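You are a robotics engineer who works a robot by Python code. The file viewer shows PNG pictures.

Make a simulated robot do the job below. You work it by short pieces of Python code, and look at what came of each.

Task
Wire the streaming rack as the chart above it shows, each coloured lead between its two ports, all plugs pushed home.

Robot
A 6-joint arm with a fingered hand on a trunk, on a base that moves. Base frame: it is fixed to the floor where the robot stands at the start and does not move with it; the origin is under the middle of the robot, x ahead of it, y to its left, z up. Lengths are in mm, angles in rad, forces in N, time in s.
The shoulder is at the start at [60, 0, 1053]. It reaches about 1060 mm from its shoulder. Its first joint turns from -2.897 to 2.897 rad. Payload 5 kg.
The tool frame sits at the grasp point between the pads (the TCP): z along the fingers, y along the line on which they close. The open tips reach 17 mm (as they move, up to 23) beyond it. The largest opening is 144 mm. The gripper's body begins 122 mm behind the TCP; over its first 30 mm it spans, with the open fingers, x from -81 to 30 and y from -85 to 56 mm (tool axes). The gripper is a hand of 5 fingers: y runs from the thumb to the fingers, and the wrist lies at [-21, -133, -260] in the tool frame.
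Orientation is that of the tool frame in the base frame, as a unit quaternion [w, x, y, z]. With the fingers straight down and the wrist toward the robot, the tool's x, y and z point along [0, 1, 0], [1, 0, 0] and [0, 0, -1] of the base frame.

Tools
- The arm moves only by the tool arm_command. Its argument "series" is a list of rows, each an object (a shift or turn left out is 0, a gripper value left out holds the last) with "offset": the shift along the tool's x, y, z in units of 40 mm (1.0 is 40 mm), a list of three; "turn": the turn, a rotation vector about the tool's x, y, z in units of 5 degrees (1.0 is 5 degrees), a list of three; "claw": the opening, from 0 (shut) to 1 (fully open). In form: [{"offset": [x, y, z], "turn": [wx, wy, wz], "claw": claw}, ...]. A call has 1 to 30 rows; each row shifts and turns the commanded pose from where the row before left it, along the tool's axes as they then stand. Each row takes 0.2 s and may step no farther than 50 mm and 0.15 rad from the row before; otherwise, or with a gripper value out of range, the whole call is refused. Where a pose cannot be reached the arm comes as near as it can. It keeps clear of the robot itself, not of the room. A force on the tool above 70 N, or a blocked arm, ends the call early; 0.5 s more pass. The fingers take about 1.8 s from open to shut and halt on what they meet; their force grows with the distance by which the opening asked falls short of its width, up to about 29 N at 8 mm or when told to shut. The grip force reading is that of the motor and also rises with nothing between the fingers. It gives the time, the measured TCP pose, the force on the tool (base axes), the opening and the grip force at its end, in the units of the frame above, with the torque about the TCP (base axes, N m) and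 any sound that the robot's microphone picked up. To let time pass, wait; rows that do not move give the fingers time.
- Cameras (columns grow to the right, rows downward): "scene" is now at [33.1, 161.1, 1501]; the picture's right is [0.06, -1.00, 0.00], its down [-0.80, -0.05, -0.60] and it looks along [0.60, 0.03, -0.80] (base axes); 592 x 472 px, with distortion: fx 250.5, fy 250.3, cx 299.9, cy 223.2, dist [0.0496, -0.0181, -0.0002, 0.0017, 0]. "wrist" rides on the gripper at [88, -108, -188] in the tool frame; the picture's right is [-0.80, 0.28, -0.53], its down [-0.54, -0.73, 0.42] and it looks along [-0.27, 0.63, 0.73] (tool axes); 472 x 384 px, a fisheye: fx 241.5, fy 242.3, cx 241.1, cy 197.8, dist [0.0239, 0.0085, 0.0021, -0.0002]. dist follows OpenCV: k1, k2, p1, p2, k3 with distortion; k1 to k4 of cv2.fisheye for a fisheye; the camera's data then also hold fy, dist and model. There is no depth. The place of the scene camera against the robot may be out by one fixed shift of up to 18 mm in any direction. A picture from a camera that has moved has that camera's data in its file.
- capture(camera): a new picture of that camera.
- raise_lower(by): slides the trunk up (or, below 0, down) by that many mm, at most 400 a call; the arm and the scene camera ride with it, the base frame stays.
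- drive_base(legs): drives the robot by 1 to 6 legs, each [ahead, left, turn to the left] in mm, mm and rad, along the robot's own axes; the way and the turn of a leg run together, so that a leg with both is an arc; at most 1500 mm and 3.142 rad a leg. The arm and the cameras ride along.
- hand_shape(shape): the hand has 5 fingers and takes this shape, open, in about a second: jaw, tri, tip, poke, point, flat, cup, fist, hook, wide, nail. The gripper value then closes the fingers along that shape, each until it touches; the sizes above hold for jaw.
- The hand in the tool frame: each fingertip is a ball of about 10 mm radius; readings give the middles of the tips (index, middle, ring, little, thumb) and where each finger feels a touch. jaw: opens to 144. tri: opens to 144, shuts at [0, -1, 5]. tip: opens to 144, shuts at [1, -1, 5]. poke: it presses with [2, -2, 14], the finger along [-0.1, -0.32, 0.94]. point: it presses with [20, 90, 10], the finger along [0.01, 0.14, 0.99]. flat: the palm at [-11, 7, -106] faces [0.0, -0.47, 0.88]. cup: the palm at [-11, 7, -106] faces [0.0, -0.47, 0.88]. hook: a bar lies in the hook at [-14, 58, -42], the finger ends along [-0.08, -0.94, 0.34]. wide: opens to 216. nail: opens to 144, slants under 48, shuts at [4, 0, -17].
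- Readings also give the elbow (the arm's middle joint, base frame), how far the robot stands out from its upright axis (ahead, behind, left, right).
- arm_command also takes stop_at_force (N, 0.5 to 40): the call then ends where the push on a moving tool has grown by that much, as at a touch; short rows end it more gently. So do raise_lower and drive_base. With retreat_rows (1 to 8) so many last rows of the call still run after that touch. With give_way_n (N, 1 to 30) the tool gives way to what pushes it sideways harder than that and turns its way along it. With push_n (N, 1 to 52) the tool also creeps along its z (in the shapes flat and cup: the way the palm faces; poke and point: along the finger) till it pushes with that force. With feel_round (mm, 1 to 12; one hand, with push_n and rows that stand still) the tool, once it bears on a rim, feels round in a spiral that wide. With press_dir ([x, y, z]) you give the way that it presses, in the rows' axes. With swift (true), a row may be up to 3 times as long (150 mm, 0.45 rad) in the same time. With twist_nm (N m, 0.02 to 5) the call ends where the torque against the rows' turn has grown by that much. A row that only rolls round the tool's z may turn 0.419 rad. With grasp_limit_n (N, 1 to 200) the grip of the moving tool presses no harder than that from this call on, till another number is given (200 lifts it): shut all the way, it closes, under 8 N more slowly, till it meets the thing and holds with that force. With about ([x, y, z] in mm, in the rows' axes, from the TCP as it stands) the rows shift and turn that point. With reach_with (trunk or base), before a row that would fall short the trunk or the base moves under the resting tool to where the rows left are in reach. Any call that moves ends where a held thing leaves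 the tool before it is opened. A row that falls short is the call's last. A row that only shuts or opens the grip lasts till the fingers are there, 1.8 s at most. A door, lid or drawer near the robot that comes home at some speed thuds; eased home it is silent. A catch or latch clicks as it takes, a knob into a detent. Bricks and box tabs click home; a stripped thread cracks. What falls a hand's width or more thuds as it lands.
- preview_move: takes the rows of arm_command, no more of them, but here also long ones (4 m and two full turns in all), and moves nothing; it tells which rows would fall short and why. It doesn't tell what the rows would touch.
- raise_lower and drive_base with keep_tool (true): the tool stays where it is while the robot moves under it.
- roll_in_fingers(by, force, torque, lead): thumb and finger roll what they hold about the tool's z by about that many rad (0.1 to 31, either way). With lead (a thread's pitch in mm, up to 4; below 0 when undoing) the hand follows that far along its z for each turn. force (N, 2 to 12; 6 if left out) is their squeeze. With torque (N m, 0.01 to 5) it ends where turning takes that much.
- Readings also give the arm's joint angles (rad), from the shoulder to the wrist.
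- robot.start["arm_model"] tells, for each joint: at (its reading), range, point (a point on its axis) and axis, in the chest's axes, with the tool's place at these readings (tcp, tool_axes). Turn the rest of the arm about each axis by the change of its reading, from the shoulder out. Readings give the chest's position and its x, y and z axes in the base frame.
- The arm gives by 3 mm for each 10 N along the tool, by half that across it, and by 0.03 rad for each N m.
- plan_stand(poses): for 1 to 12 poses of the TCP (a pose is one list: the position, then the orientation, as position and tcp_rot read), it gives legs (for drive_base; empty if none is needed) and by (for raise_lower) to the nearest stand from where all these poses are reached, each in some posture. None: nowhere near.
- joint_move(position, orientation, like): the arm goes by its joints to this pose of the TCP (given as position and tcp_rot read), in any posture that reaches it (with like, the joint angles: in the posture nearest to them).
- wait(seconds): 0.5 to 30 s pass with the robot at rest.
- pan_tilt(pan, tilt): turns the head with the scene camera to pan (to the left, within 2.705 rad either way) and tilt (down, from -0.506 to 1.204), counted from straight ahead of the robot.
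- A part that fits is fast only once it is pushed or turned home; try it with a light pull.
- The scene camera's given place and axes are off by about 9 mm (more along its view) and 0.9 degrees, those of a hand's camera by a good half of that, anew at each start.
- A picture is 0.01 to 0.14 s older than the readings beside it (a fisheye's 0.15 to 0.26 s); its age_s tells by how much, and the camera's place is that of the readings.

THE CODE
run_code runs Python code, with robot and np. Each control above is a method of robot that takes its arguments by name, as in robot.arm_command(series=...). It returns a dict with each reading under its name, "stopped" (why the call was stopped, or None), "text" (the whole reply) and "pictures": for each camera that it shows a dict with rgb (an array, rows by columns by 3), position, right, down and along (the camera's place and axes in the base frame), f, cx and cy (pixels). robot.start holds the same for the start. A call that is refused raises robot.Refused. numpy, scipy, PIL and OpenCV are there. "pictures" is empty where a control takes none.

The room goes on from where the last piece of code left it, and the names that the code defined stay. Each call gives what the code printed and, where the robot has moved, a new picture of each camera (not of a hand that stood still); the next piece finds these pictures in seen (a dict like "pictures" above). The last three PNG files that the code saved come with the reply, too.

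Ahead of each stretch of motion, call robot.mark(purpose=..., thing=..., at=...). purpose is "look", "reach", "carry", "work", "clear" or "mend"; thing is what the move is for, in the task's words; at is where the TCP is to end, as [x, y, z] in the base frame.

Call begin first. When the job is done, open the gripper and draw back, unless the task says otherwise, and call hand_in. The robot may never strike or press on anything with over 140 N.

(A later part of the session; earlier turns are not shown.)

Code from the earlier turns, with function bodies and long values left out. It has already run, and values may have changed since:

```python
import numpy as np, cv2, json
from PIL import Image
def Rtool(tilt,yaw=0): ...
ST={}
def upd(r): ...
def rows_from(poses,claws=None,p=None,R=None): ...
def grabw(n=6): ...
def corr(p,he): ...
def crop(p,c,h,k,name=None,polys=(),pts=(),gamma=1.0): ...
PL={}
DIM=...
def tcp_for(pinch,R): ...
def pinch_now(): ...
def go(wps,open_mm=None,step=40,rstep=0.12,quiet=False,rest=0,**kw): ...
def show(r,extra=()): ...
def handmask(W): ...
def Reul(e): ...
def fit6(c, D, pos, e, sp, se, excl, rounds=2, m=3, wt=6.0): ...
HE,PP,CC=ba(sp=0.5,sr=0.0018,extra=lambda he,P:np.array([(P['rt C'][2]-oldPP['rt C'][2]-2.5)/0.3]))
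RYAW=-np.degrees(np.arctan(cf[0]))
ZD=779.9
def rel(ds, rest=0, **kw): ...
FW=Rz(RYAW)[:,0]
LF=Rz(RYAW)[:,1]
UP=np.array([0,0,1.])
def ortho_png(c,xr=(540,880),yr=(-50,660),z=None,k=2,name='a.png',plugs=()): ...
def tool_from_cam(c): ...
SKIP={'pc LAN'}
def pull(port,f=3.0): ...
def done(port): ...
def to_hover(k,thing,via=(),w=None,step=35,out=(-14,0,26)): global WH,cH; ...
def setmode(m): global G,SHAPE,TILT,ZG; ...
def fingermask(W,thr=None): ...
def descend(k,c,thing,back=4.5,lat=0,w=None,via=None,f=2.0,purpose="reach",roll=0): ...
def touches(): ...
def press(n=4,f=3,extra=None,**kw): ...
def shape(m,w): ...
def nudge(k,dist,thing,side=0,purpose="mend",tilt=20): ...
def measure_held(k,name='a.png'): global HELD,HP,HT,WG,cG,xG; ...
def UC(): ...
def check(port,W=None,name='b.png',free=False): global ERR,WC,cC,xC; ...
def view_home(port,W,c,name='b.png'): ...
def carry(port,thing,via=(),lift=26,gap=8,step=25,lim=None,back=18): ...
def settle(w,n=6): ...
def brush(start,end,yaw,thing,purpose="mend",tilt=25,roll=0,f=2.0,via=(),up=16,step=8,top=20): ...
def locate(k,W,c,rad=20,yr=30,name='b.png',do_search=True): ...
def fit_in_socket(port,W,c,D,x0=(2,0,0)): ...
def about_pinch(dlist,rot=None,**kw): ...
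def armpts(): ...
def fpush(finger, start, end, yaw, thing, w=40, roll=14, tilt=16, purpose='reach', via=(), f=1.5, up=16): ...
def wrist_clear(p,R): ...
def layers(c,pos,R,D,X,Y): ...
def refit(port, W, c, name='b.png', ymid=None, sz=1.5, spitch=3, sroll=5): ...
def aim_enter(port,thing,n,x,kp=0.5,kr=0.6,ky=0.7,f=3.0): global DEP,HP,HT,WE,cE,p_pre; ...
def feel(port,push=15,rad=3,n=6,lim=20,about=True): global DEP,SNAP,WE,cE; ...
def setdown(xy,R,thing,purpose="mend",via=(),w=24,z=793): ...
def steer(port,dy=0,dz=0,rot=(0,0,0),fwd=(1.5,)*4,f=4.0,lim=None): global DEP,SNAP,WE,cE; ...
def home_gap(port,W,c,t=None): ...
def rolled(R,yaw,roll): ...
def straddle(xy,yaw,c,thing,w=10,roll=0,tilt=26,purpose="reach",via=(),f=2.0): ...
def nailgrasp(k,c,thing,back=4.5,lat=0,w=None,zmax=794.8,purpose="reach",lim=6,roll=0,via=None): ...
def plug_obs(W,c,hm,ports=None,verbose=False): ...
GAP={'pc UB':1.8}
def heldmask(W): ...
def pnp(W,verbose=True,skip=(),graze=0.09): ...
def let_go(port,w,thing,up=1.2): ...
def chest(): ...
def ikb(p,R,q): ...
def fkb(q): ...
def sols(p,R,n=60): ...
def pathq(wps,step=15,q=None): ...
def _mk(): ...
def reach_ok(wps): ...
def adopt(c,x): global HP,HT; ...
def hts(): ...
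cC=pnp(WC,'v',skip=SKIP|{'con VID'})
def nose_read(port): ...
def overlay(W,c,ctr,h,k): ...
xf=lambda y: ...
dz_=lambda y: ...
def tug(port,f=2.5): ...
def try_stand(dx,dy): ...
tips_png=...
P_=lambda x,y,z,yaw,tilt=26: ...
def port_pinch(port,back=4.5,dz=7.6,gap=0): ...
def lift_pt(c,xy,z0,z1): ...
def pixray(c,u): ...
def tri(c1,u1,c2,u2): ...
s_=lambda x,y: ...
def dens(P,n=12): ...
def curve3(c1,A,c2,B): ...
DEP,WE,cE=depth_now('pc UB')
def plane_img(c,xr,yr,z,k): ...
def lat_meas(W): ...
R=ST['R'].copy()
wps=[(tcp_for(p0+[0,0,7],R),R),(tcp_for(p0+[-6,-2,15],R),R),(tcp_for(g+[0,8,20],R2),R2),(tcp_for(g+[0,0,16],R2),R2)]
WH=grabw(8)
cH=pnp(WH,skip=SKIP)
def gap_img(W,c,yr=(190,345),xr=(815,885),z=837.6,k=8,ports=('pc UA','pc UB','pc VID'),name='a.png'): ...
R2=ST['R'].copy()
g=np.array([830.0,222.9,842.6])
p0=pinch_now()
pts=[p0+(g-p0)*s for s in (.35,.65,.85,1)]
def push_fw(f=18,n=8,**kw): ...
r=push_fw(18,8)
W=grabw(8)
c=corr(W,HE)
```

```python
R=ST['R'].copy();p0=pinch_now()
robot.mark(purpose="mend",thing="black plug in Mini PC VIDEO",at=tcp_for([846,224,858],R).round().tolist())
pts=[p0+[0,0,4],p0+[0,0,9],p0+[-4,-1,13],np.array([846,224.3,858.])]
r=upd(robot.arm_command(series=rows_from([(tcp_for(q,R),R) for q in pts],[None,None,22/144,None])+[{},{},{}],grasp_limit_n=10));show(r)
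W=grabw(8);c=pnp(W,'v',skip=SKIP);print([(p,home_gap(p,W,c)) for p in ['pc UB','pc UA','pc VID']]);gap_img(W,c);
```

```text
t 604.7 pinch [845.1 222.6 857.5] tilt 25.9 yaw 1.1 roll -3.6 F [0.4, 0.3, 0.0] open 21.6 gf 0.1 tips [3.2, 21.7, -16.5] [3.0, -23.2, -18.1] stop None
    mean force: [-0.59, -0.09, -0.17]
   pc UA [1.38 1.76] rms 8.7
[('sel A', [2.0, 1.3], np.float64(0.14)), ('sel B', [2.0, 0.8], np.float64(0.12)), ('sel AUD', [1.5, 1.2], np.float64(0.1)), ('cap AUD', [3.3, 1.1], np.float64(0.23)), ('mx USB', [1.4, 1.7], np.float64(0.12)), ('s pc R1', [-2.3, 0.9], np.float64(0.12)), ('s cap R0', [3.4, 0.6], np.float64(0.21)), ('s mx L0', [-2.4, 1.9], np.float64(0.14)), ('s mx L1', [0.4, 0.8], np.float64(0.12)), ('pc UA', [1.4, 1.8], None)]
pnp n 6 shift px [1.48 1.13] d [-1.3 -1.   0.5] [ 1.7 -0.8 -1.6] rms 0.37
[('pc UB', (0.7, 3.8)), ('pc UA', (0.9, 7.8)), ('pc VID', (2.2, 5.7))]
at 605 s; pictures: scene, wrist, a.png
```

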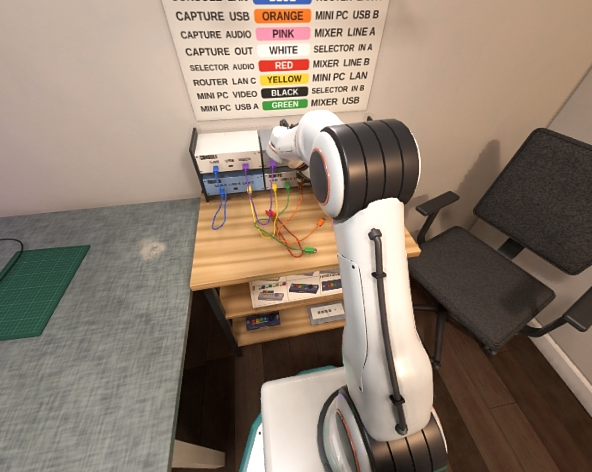

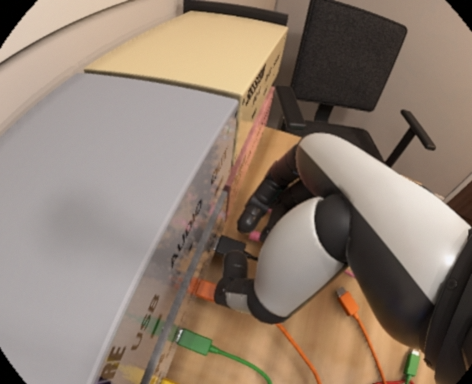

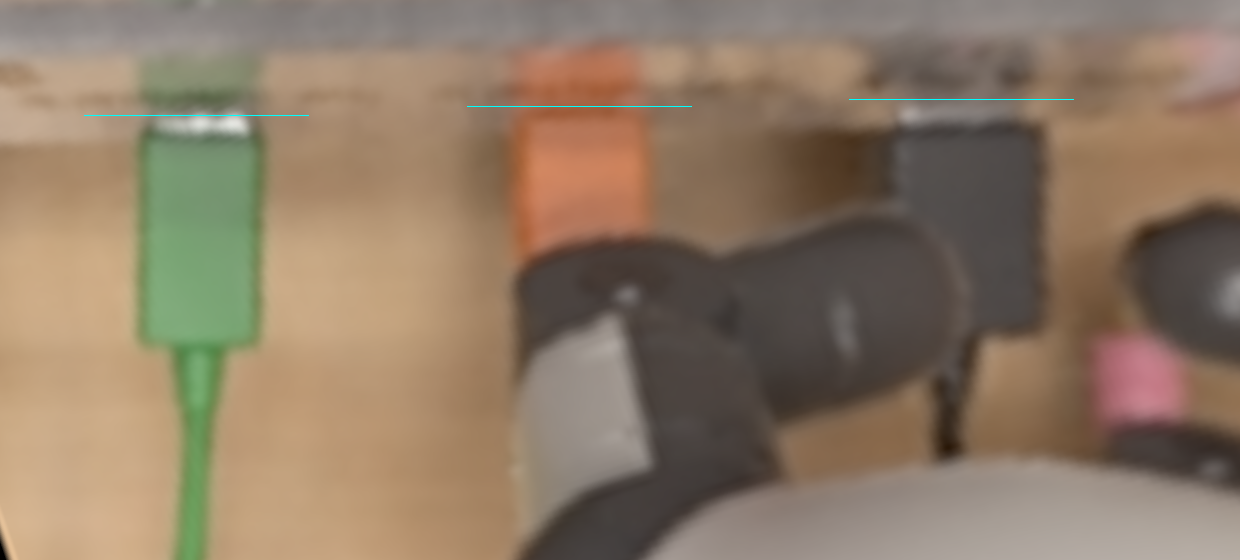

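```python
ST['p'],ST['R']=tool_from_cam(c);print(pinch_now().round(1))
R2=rolled(Rtool(26,RYAW),RYAW,6.0);g=np.array([850.5,224.0,838.8]);p0=pinch_now()
robot.mark(purpose="mend",thing="black plug in Mini PC VIDEO",at=tcp_for(g,R2).round().tolist())
pts=[g+[0,0,d] for d in (14,9,6,3.5,1.5,0)]
r=upd(robot.arm_command(series=rows_from([(tcp_for(q,R2),R2) for q in pts],[23/144]+[None]*5),stop_at_force=5));show(r,('torque',));touches()
r=upd(robot.arm_command(series=[{'claw':0},{},{}],grasp_limit_n=8));show(r,('torque',));touches();print(hts())
W=grabw(4);crop(W,UC(),(60,55),7,'a.png',gamma=.6)
```

```text
[847.2 222.4 856.8]
t 606.4 pinch [849.  224.9 838. ] tilt 26.3 yaw 1.2 roll -6.1 F [-1.2, -0.3, 4.0] open 23.1 gf 0.1 tips [4.6, 22.5, -15.6] [4.1, -22.1, -18.1] stop None
    torque: [0.12, 0.04, 0.09]
    touch: [-, -, -, -, [-1.8, -39.9, -11.9]]
   thumb [846.2 265.  835.3]
t 608.1 pinch [848.9 224.4 838.2] tilt 26.5 yaw 1.2 roll -6.1 F [0.1, -1.3, 1.7] open 15.3 gf 7.8 tips [3.7, 17.5, -15.9] [4.6, -18.8, -18.7] stop None
    mean force: [-0.35, -0.89, 2.58]
    torque: [0.06, -0.02, -0.03]
    touch: [[2.6, 10.1, -12.0], -, -, -, [2.6, -16.2, -15.6]]
   index [851.1 214.6 832.2]
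   thumb [849.  240.4 838.2]
[np.float64(11.9), np.float64(15.2)]
at 608 s; pictures: scene, wrist, a.png
```

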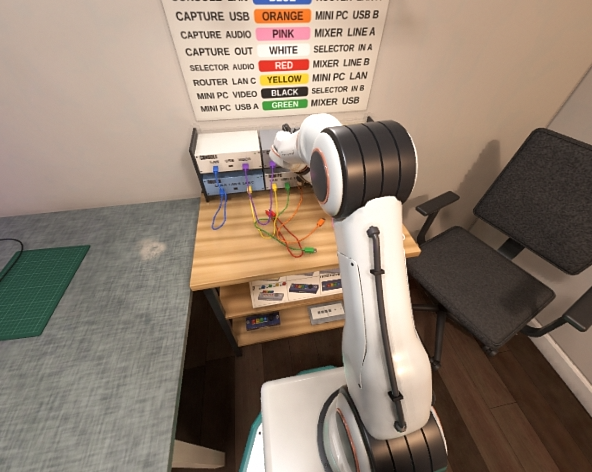

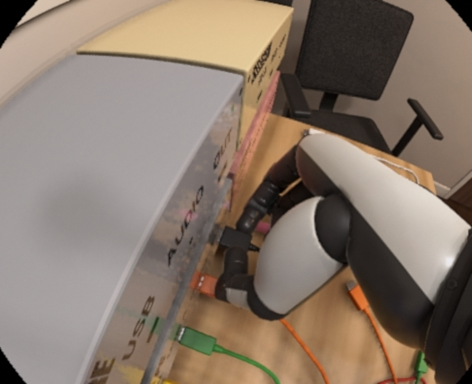

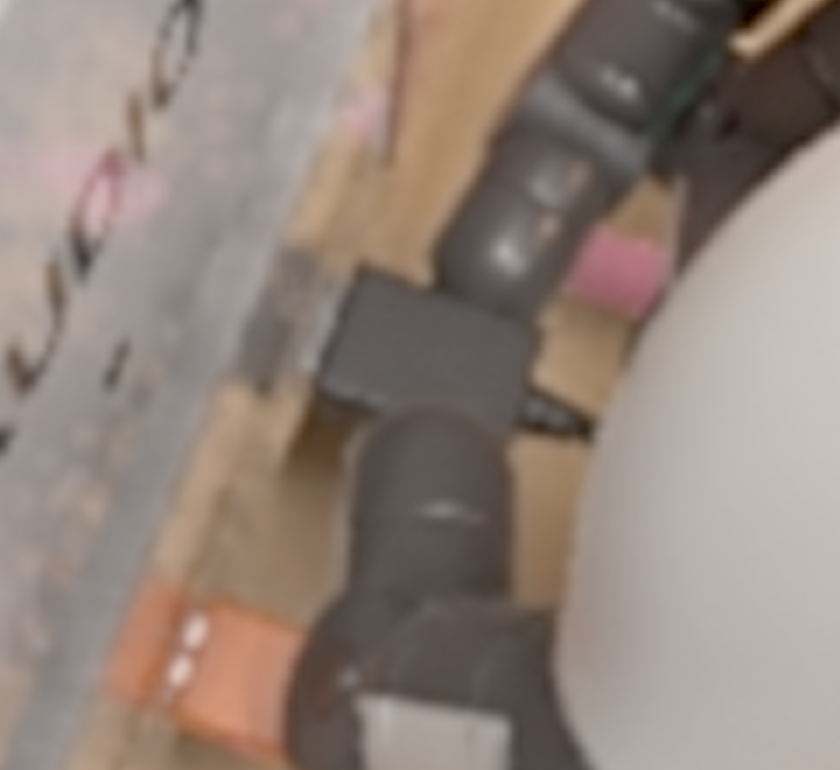

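```python
robot.mark(purpose="work",thing="black plug in Mini PC VIDEO",at=(ST['p']+FW*3).round().tolist())
r=rel([UP*1.0+FW*.8,UP*.8+FW*1.5]+[FW*1.5]*4,rest=2,stop_at_force=19,grasp_limit_n=20);touches();print(hts())
W=grabw(8);c=corr(W,HE);gap_img(W,c);
```

```text
t 609.8 pinch [852.2 224.1 838. ] tilt 26.1 yaw 0.6 roll -6.1 F [-12.5, -3.5, 0.8] open 15.0 gf 19.8 tips [3.7, 17.5, -15.9] [2.4, -17.0, -18.6] stop None
    mean force: [-12.91, -2.69, 1.12]
    touch: [[2.9, 10.6, -12.0], -, -, -, [2.4, -10.1, -17.9]]
   index [854.6 213.8 832.1]
   thumb [851.3 233.8 839.3]
[np.float64(12.1), np.float64(17.1)]
at 610 s; pictures: scene, wrist, a.png
```

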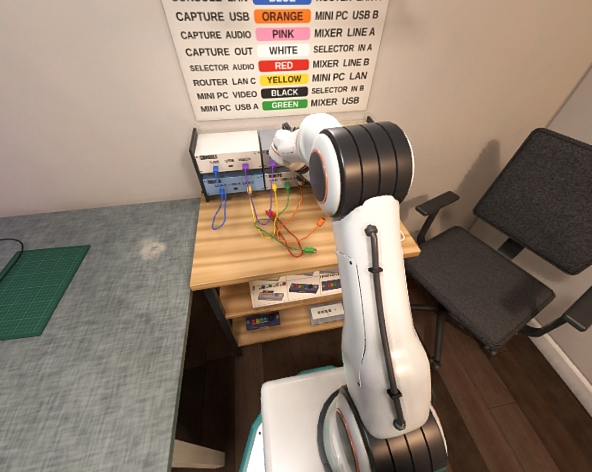

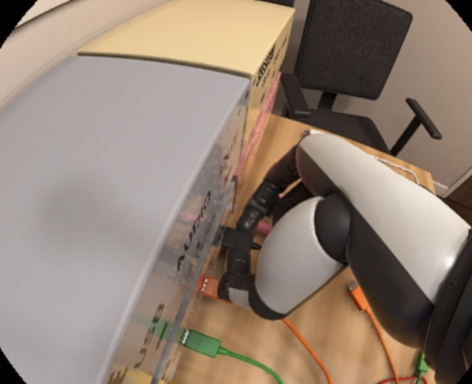

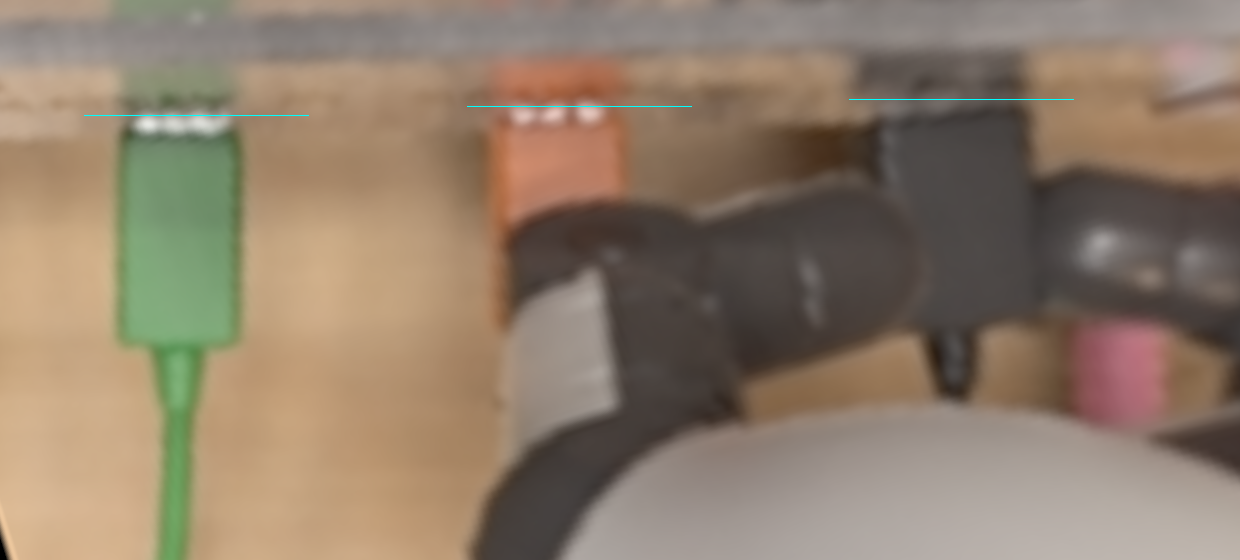

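```python
R=ST['R'].copy();GAP['pc VID']=0.3;GAP['pc UA']=1.2;GAP['pc UB']=0.7
robot.mark(purpose="clear",thing="black plug in Mini PC VIDEO",at=(ST['p']+[-25,0,25]).round().tolist())
r=rel([-FW*2.2,-FW*2.0],rest=0)
r=upd(robot.arm_command(series=[{'claw':25/144,'offset':(R.T@[0,0.5,1.5]/40).tolist()},{},{}],grasp_limit_n=10));show(r)
p0=pinch_now()
go([(tcp_for(p0+[0,0,10],R),R),(tcp_for(p0+[-6,0,20],R),R),P_(815,222,870,0)],step=12,rest=2)
W=grabw(6);c=pnp(W,skip=SKIP);print([(p,home_gap(p,W,c)) for p in ['pc UB','pc UA','pc VID']]);gap_img(W,c)
ortho_png(c,xr=(540,880),yr=(80,420),z=ZD+4,k=3,name='b.png');
```

```text
t 610.4 pinch [851.7 224.  838.3] tilt 26.1 yaw 0.8 roll -6.2 F [-3.7, -1.1, 0.2] open 14.9 gf 20.0 tips [3.7, 17.5, -15.9] [2.4, -17.0, -18.6] stop None
    touch: [[3.3, 10.6, -11.5], -, -, -, [2.3, -9.0, -18.1]]
t 611.5 pinch [853.5 226.3 841.7] tilt 26.1 yaw 0.9 roll -6.0 F [0.2, 0.4, 0.6] open 22.5 gf 0.1 tips [2.2, 23.2, -15.1] [2.5, -22.5, -18.6] stop None
    mean force: [-0.73, -0.52, 0.09]
t 613.2 pinch [815.3 221.6 869.8] tilt 26.1 yaw 0.2 roll 0.2 F [0.8, -0.2, -0.2] open 25.5 gf 0.1 tips [2.8, 22.9, -16.5] [2.8, -23.6, -17.5] stop None
    mean force: [-0.09, -0.11, 0.14]
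pnp n 11 shift px [0.49 1.18] d [-0.5 -0.5 -0.8] [2.  0.4 1.9] rms 0.24
[('pc UB', (0.4, 4.0)), ('pc UA', (0.2, 6.1)), ('pc VID', (0.6, 5.7))]
at 613 s; pictures: scene, wrist, a.png, b.png
```

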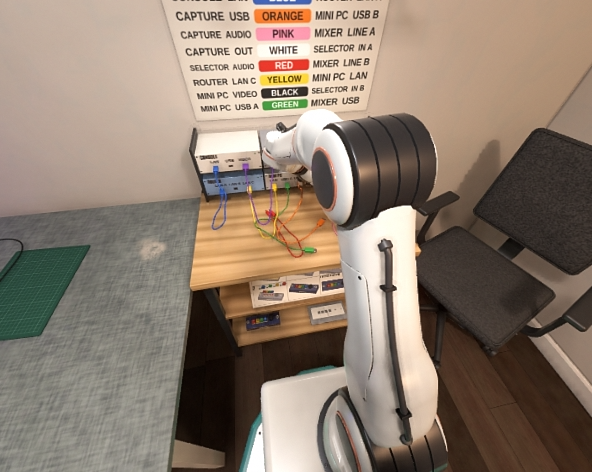

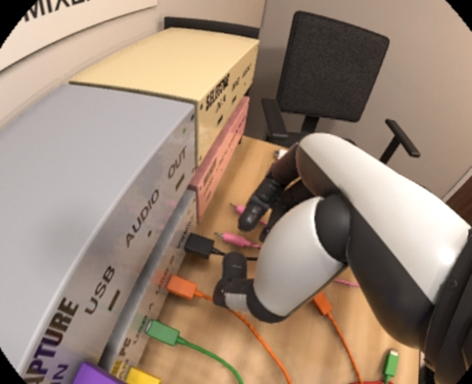

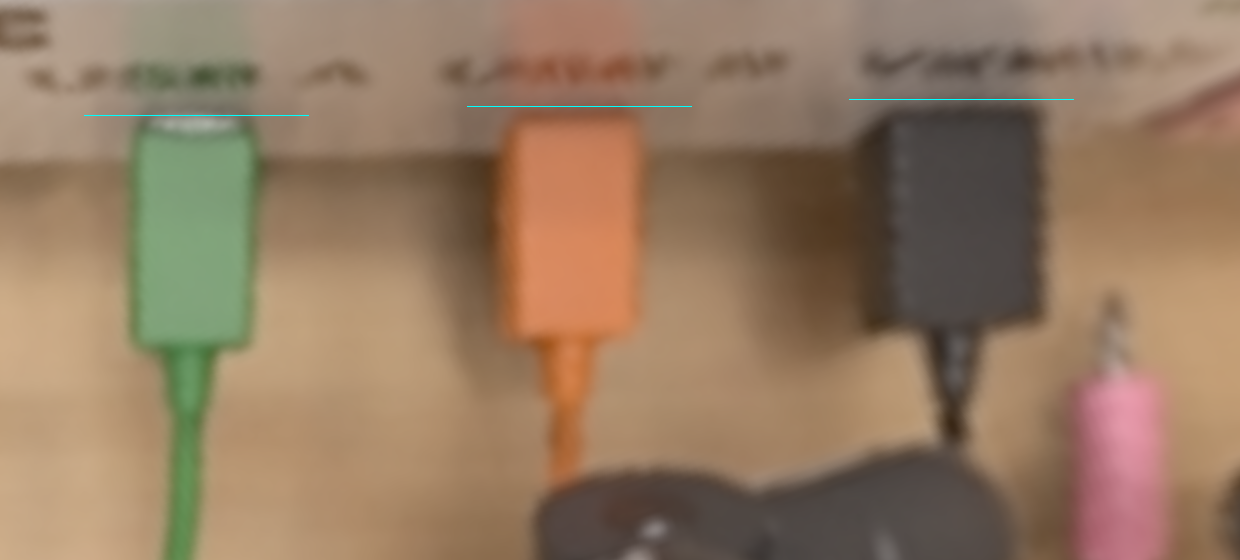

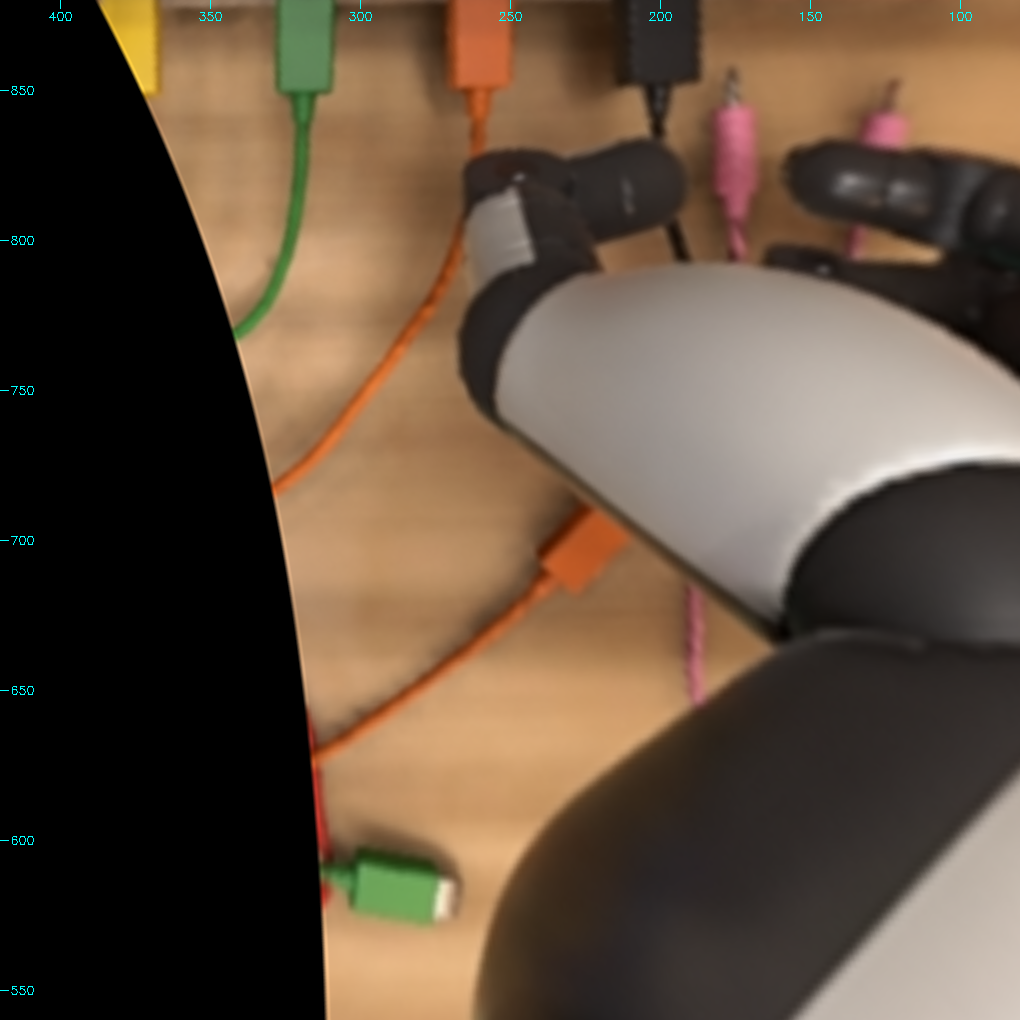

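```python
PL['o2']={'pos':np.array([699.,224,ZD+4]),'yaw':-48.}
to_hover('o2',"orange lead's second plug",via=[P_(730,232,860,-28)],w=22,out=None)
locate('o2',WH,cH,12,20);print(PL['o2'])
tips_png(WH,cH,h=70,k=6)
```

```text
ik err 0.0 margins [2.6  1.5  0.87 1.61 1.11 0.47] end [-0.26  0.56  0.    1.63 -1.17  1.75  2.53]
t 615.7 pinch [681.9 242.8 814.7] tilt 25.8 yaw -48.2 roll 0.1 F [0.2, 0.0, -0.4] open 20.6 gf 0.1 tips [4.1, 21.2, -15.4] [2.1, -22.0, -18.1] stop None
    mean force: [-0.15, 0.24, -0.26]
pnp n 4 shift px [1.74 0.14] d [-1.  -0.3 -0.5] [ 0.4 -2.6 -0.8] rms 0.19
search o2 score 0.66 [699. 224. -44.]
o2 [699.3 225.7 783.9 -43.1] moved [ 2.9 -0.8  0.  -6.1] rms 3.3
{'pos': array([699.34058372, 225.66493382, 783.90128044]), 'yaw': np.float64(-43.06910819154102)}
pinch by cam [683.5 243.4 814.8] picture centre 684 243
at 616 s; pictures: scene, wrist, b.png, a.png
```

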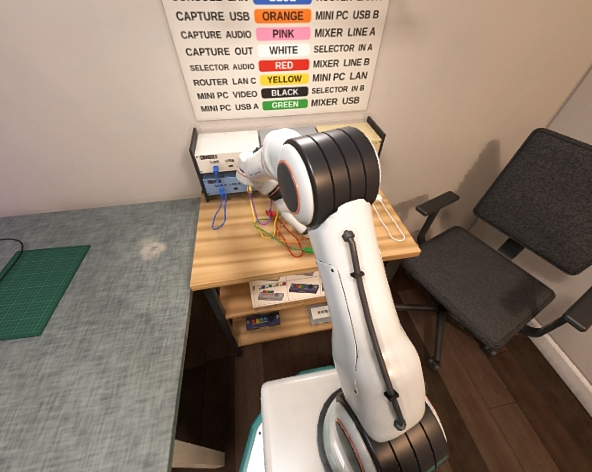

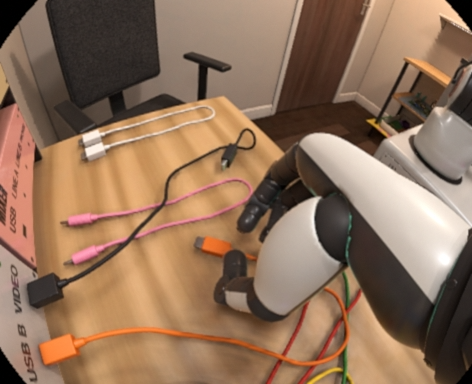

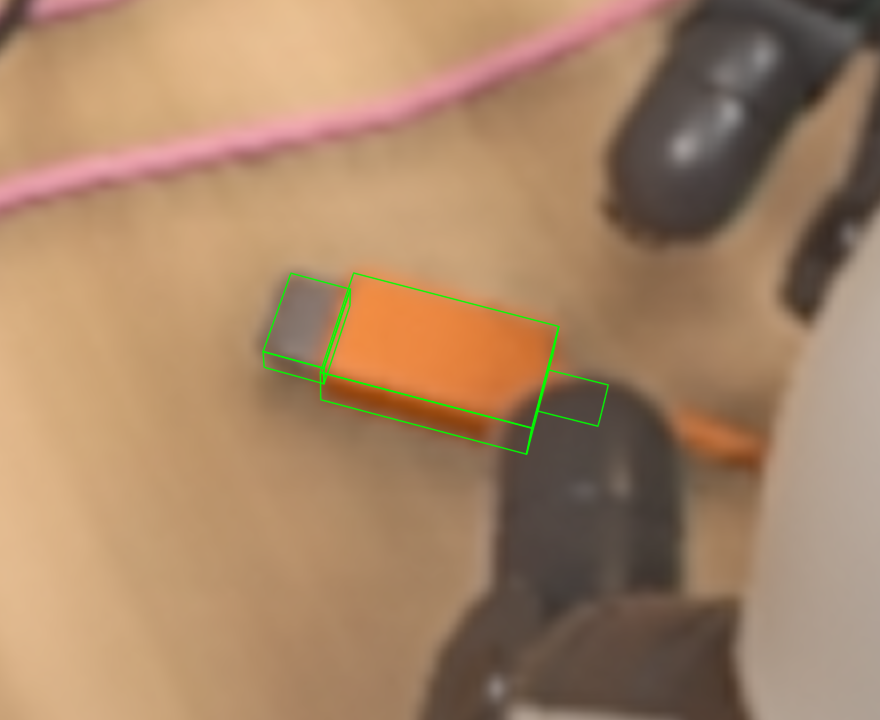

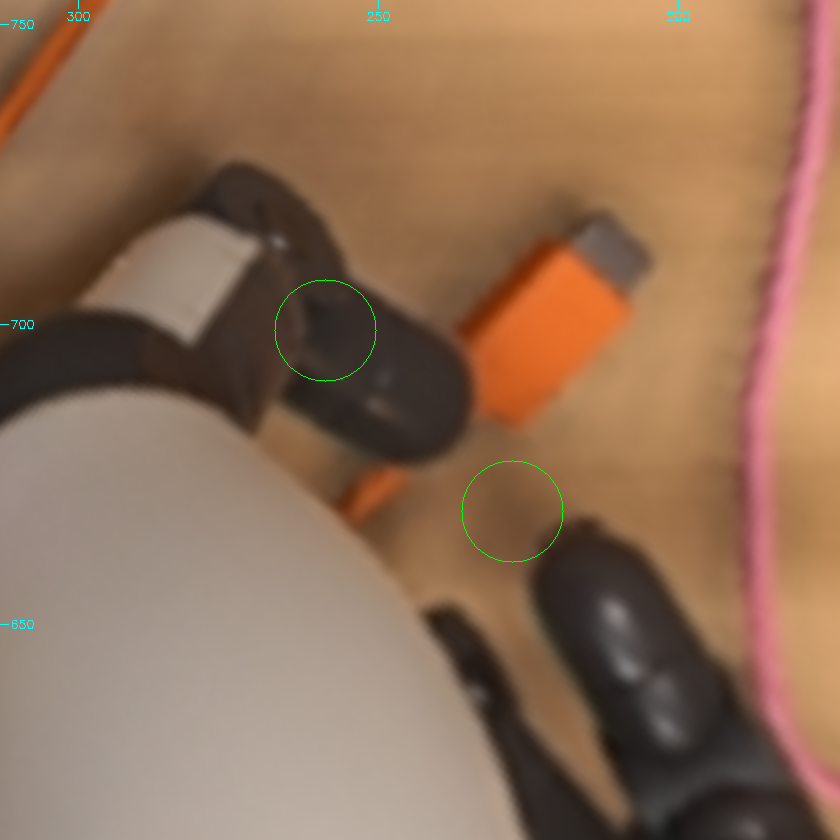

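```python
ok=nailgrasp('o2',cH,"orange lead's second plug",back=4.8,w=21,roll=4.5);print(ok,hts())
```

```text
ik err 0.0 margins [2.64 1.52 0.85 1.75 1.34 0.4 ] end [-0.22  0.54  0.    1.72 -1.11  1.53  2.6 ]
t 618.3 pinch [693.9 229.2 793.4] tilt 25.8 yaw -43.1 roll -4.5 F [0.8, 1.3, 1.1] open 20.6 gf 0.1 tips [4.1, 21.2, -15.4] [2.1, -22.0, -18.1] stop stopped in row 9: the force on the tool changed by as much as was asked; the commanded pose now lies on the row's line, as far along as the tool got
    touch: [[-3.9, 25.6, -7.6], -, -, -, -]
    stopped in row 9: the force on the tool changed by as much as was asked; the commanded pose now lies on the row's line, as far along as the tool got
aim [695.8 228.9 791.5]
   index [675.4 212.4 779.6]
t 620.6 pinch [693.4 230.3 792.8] tilt 25.9 yaw -43.1 roll -4.7 F [-1.7, 0.8, 3.4] open 11.6 gf 6.0 tips [5.5, 14.7, -16.7] [4.2, -17.0, -19.2] stop None
    mean force: [-1.86, 0.27, 3.47]
    torque: [0.01, 0.0, 0.0]
    touch: [[0.8, 9.9, -11.1], -, -, -, [2.2, -9.3, -15.5]]
   index [687.4 222.8 785.4]
   thumb [699.7 236.9 791.5]
pnp n 5 shift px [1.57 0.87] d [-0.4 -0.4 -0.3] [ 5.2 -3.4 -2.6] rms 0.24
held [699.3 226.  783.9 -39.9   0.   -0. ] rms 4.7 in tool [ 3.1 -0.3 -7.7] yaw vs hand 2.9
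True [np.float64(10.3), np.float64(14.9)]
at 621 s; pictures: scene, wrist, c.png
```

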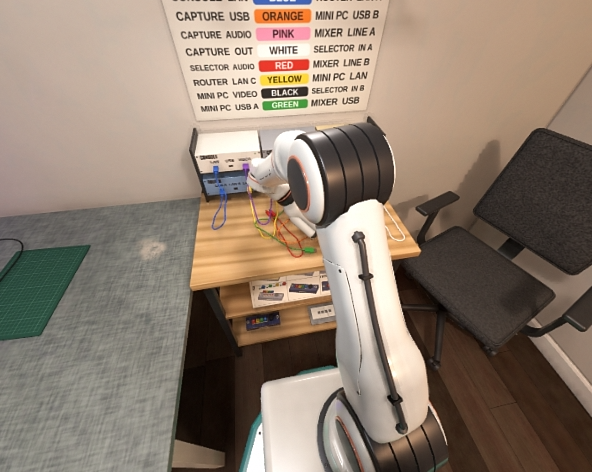

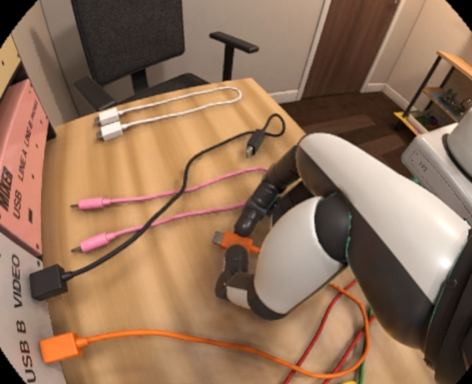

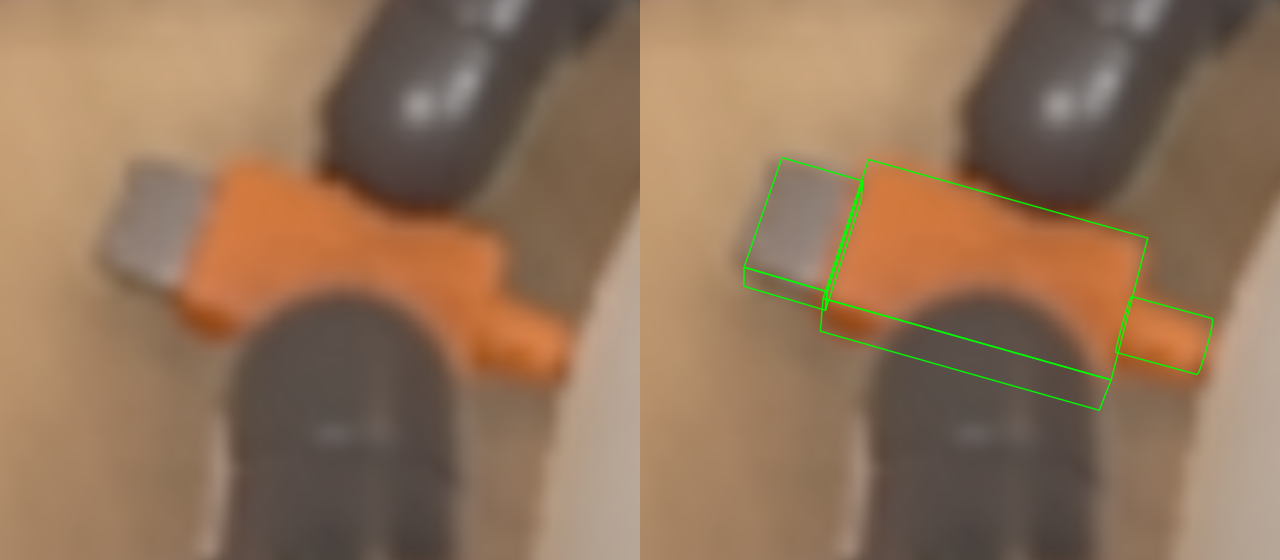

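```python
x,e,_=fit6(cG,DIM['usb'],xG[:3],xG[3:],[2,2,1.0],[4,3,10],handmask(WG));print(x.round(1),e)
carry('cap USB',"orange lead's plug to CAPTURE USB",via=[P_(715,255,880,-25),P_(770,305,950,-5)],lift=30,gap=18,lim=7,back=16,step=28);print(hts(),nose_read('cap USB').round(1));touches()
```

```text
[699.4 226.  784.4 -39.6   1.6  -3.8] 4.649326314922201
ik err 0.0 margins [2.55 1.56 0.84 1.61 1.28 0.45] end [-0.28  0.45  0.    1.47 -1.14  1.35  1.97]
t 623.5 pinch [825.1 319.3 936.2] tilt 26.0 yaw -2.2 roll -4.4 F [0.1, -0.5, -0.4] open 9.9 gf 6.8 tips [4.1, 14.6, -15.5] [2.3, -17.0, -18.2] stop None
    mean force: [0.15, -0.08, -0.28]
    touch: [[0.1, 6.8, -10.4], -, -, -, [0.2, -9.0, -12.5]]
pnp n 9 shift px [1.26 1.14] d [-1.  -1.4 -0.4] [ 0.7 -0.6  0.5] rms 0.23
nose rigid [-18.1  -0.   -0.5] [-0.2  0.1 -0. ]  refit [-17.8   0.5  -0.4] [0.2 0.5 0.2] rms 5.9
[np.float64(9.4), np.float64(11.3)] [-19.4  -0.1  -0.2]
   index [825.3 312.8 928.2]
   thumb [825.  328.4 931.4]
at 624 s; pictures: scene, wrist, b.png
```

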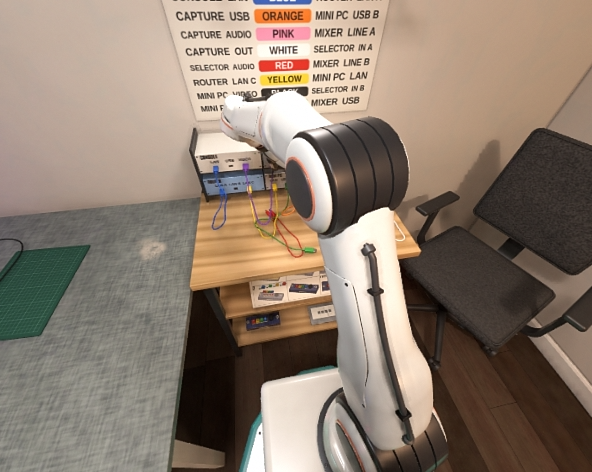

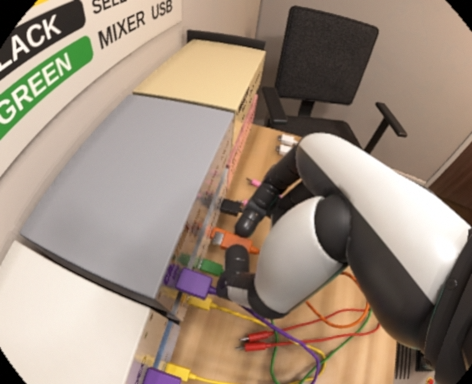

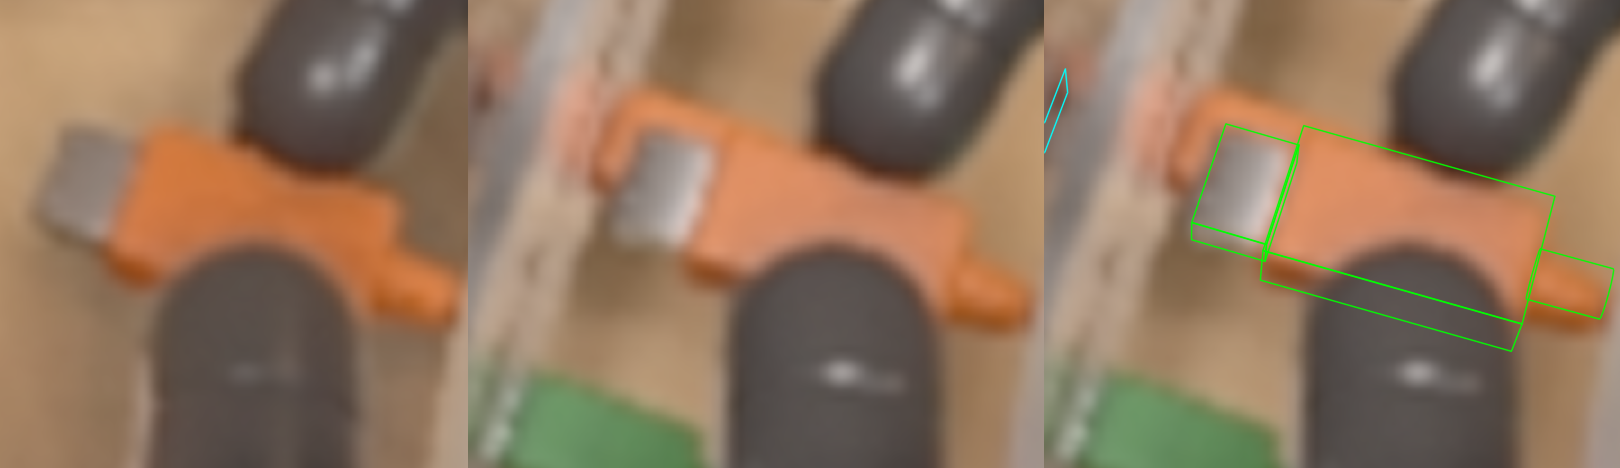

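```python
print(PP['cap USB'])
x=xC.copy();x[5]=-4.5;adopt(cC,x)
robot.mark(purpose="work",thing="orange plug into CAPTURE USB",at=(ST['p']+FW*26).round().tolist())
print(Reul([0,0,4])@[0,1,0])
steer('cap USB',dy=-0.4,dz=0.2,rot=(0,0,4),fwd=(3,4,4,2.5,1,.01,.01,.01),f=4);print(nose_read('cap USB').round(1),hts());touches()
```

```text
[870.5937215  320.59544263 927.88853899]
[0.         0.99756405 0.06975647]
t 625.3 pinch [841.5 316.7 936.6] tilt 26.2 yaw -2.0 roll -8.3 F [-0.3, -1.0, 0.5] open 9.9 gf 6.8 tips [4.1, 14.6, -15.5] [2.3, -17.0, -18.2] stop None
    mean force: [-0.34, -0.62, -0.37]
    torque: [0.01, -0.01, -0.03]
    touch: [[0.1, 6.9, -10.4], -, -, -, [1.0, -8.5, -12.9]]
nose [-1.5 -1.1 -0.3] snap False
[-2.7 -1.8  0.5] [np.float64(9.4), np.float64(12.0)]
   index [841.7 310.7 928.2]
   thumb [841.9 325.5 933. ]
at 625 s; pictures: scene, wrist, b.png
```

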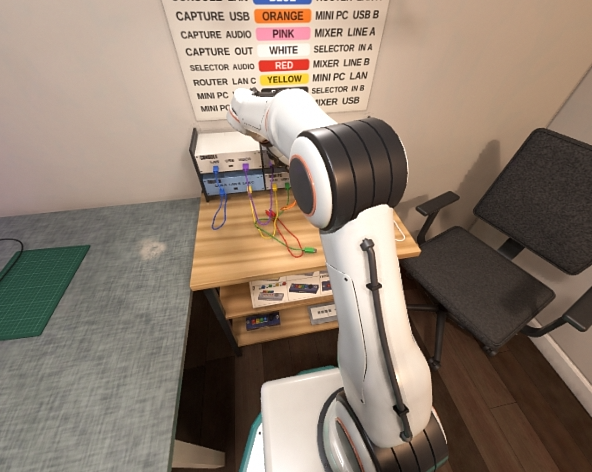

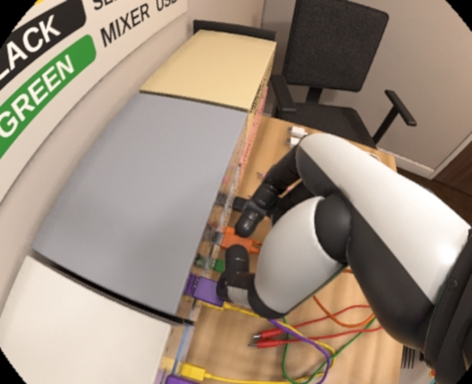

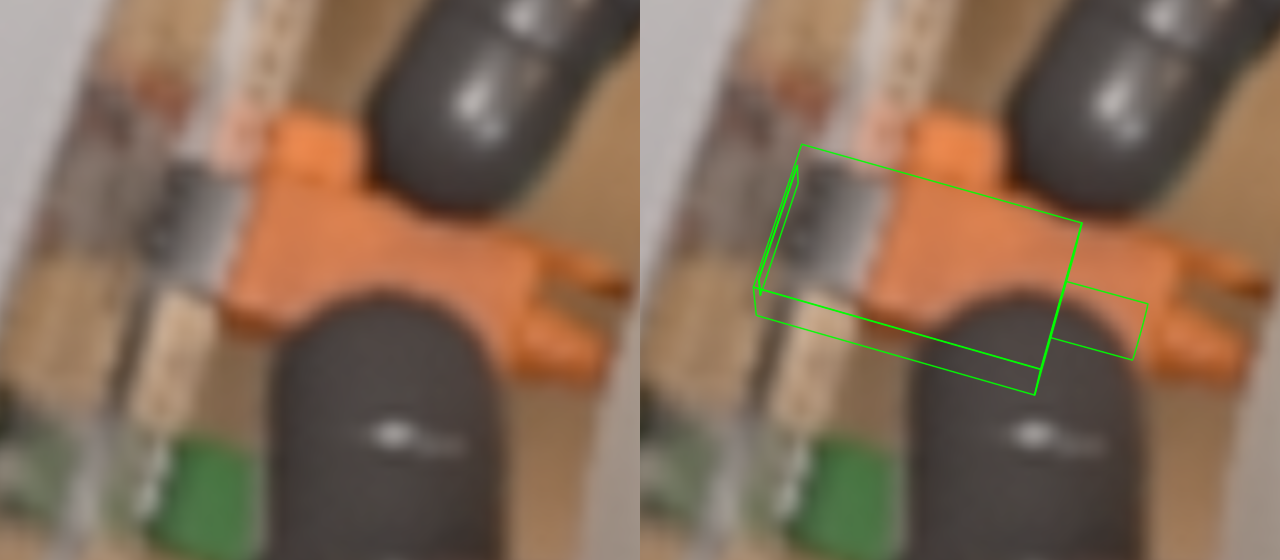

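```python
_=pnp(WE,'v',skip=SKIP|{'cap USB'})
steer('cap USB',dy=1.1,dz=0.0,fwd=(0.1,)+(1.3,)*7,f=3.8,lim=8);print(nose_read('cap USB').round(1),hts());touches()
```

```text
pc LAN [ 1.22 -1.14] rms 11.8
   pc VID [2.32 1.27] rms 6.3
   cap IN [2.81 1.11] rms 9.4
[('cap AUD', [-2.1, 1.3], np.float64(0.12)), ('s sel TL', [0.9, -1.1], np.float64(0.11)), ('s sel BL', [-1.6, -0.1], np.float64(0.1)), ('led cap', [2.6, 1.4], np.float64(0.12)), ('s cap TL', [2.3, 2.1], np.float64(0.18)), ('s con BR', [2.1, 1.5], np.float64(0.14)), ('led con', [2.4, 2.2], np.float64(0.17)), ('s cap R0', [1.5, 1.5], np.float64(0.12)), ('s cap R1', [-2.7, 0.8], np.float64(0.1)), ('s mx L0', [-1.2, 1.8], np.float64(0.09)), ('pc LAN', [1.2, -1.1], None), ('pc VID', [2.3, 1.3], None), ('cap IN', [2.8, 1.1], None)]
pnp n 7 shift px [1.54 1.3 ] d [-0.8 -1.   0.2] [ 2.2 -6.1  0.2] rms 0.32
t 626.8 pinch [843.  319.1 934.8] tilt 26.2 yaw -2.0 roll -8.3 F [0.1, -0.3, -0.2] open 8.7 gf 7.7 tips [3.6, 14.1, -15.7] [3.8, -16.4, -18.3] stop stopped in row 5: the force on the tool changed by as much as was asked; the commanded pose now lies on the row's line, as far along as the tool got
    torque: [0.0, 0.01, -0.01]
    touch: [[-0.7, 7.0, -6.9], -, -, -, [-1.2, -10.8, -8.4]]
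    stopped in row 5: the force on the tool changed by as much as was asked; the commanded pose now lies on the row's line, as far along as the tool got
nose [ 0.   0.2 -0.9] snap False
[-1.1  0.6 -1.3] [np.float64(5.9), np.float64(7.0)]
   index [844.  313.4 922.9]
   thumb [843.5 330.9 926.6]
at 627 s; pictures: scene, wrist, b.png
```

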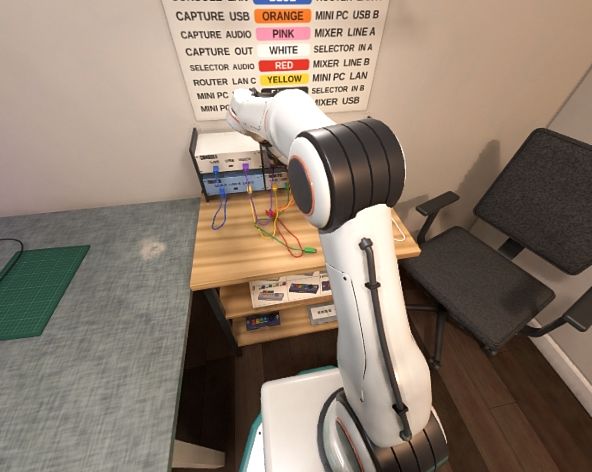

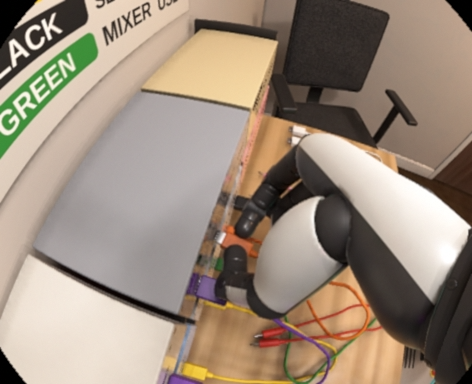

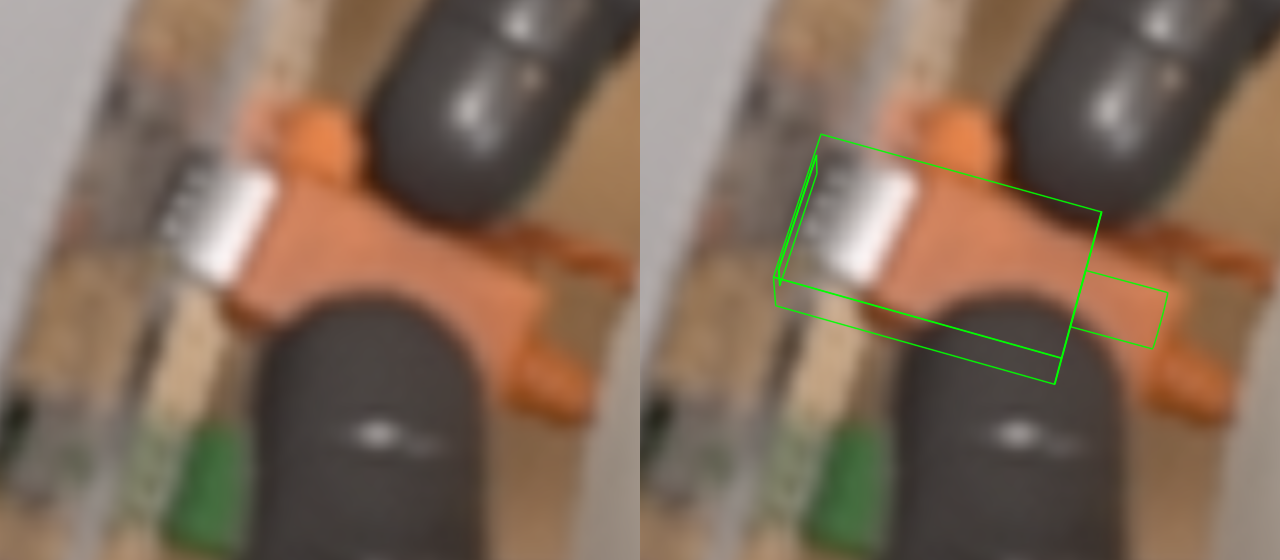

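```python
R=ST['R'].copy();p0=pinch_now()
Rd=rolled(Rtool(26,-12),-12,2)
e=np.array([722,238,801.])
wps=[(tcp_for(p0+[-14,0,0],R),R),(tcp_for([790,295,915],R),R),(tcp_for([740,250,850],Rd),Rd),(tcp_for(e+[0,0,12],Rd),Rd),(tcp_for(e,Rd),Rd)]
assert reach_ok(wps)
robot.mark(purpose="mend",thing="orange lead's second plug",at=wps[-1][0].round().tolist())
go(wps,step=16,rest=1);touches();print(hts())
W=grabw(3);crop(W,UC(),(60,55),7,'a.png',gamma=.7)
```

```text
ik err 0.0 margins [2.62 1.65 0.63 1.61 1.58 0.53] end [-0.22  0.39  0.    1.93 -1.25  1.15  2.47]
t 630.2 pinch [722.9 236.2 802.2] tilt 26.0 yaw -12.2 roll -2.0 F [-1.6, 1.3, 0.2] open 8.6 gf 3.6 tips [4.0, 14.6, -14.3] [4.1, -16.8, -17.3] stop None
    touch: [[0.0, 6.7, -9.6], -, -, -, [-1.0, -8.6, -7.9]]
   index [722.1 229.5 793.7]
   thumb [725.2 244.6 792.3]
[np.float64(8.6), np.float64(6.7)]
at 630 s; pictures: scene, wrist, a.png
```

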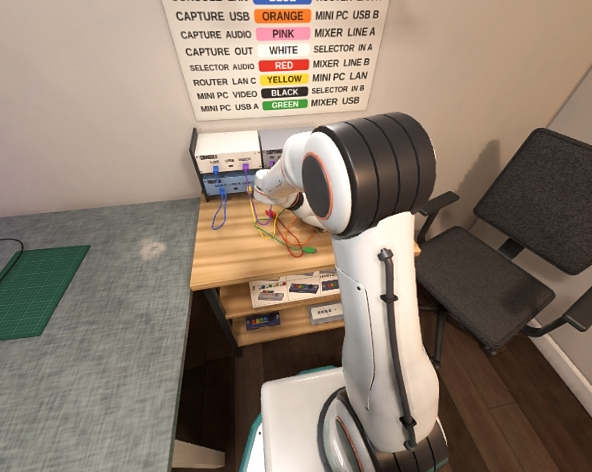

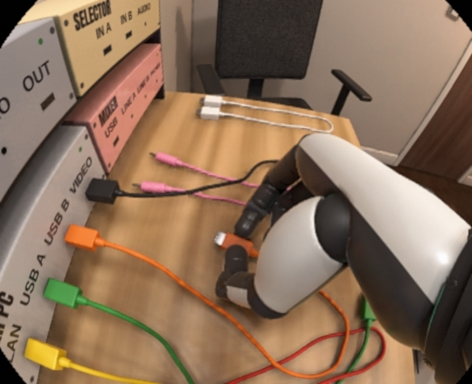

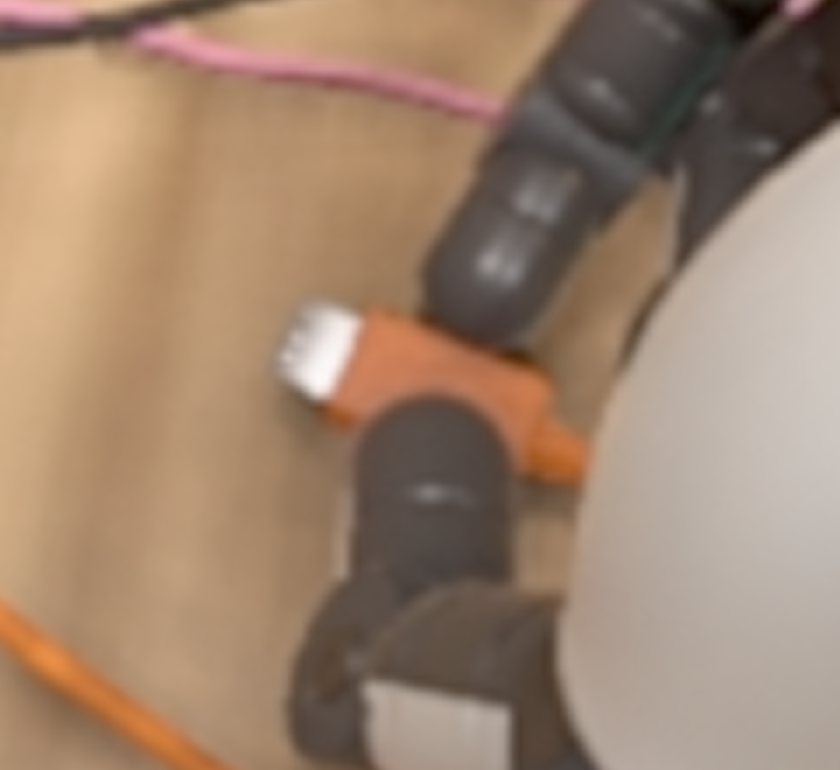

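```python
R=ST['R'].copy()
r=upd(robot.arm_command(series=[{'offset':(R.T@[0,0,-2.5]/40).tolist()},{'claw':22/144},{},{}]));show(r);touches()
WH=grabw(5);cH=pnp(WH,skip=SKIP)
PL['o2']={'pos':np.r_[pinch_now()[:2]+[5,0],ZD+4],'yaw':-18.}
locate('o2',WH,cH,8,15,do_search=False);print(PL['o2'])
tips_png(WH,cH,h=50,k=8)
```

```text
t 632.2 pinch [723.3 236.7 800.2] tilt 26.0 yaw -12.3 roll -1.9 F [-0.6, -0.1, -0.2] open 21.8 gf 0.1 tips [3.5, 21.9, -15.0] [4.5, -22.2, -17.4] stop None
    mean force: [-0.12, -0.04, 0.05]
pnp n 12 shift px [1.23 0.43] d [ 0.2 -0.2 -0.1] [ 0.6 -5.1 -0.8] rms 0.29
o2 [730.1 234.2 783.9 -17. ] moved [-0.5  1.5  0.   1. ] rms 3.6
{'pos': array([730.13331571, 234.24977693, 783.90124117]), 'yaw': np.float64(-16.965618498958694)}
pinch by cam [724.3 237.7 800.8] picture centre 724 238
at 632 s; pictures: scene, wrist, b.png, a.png
```

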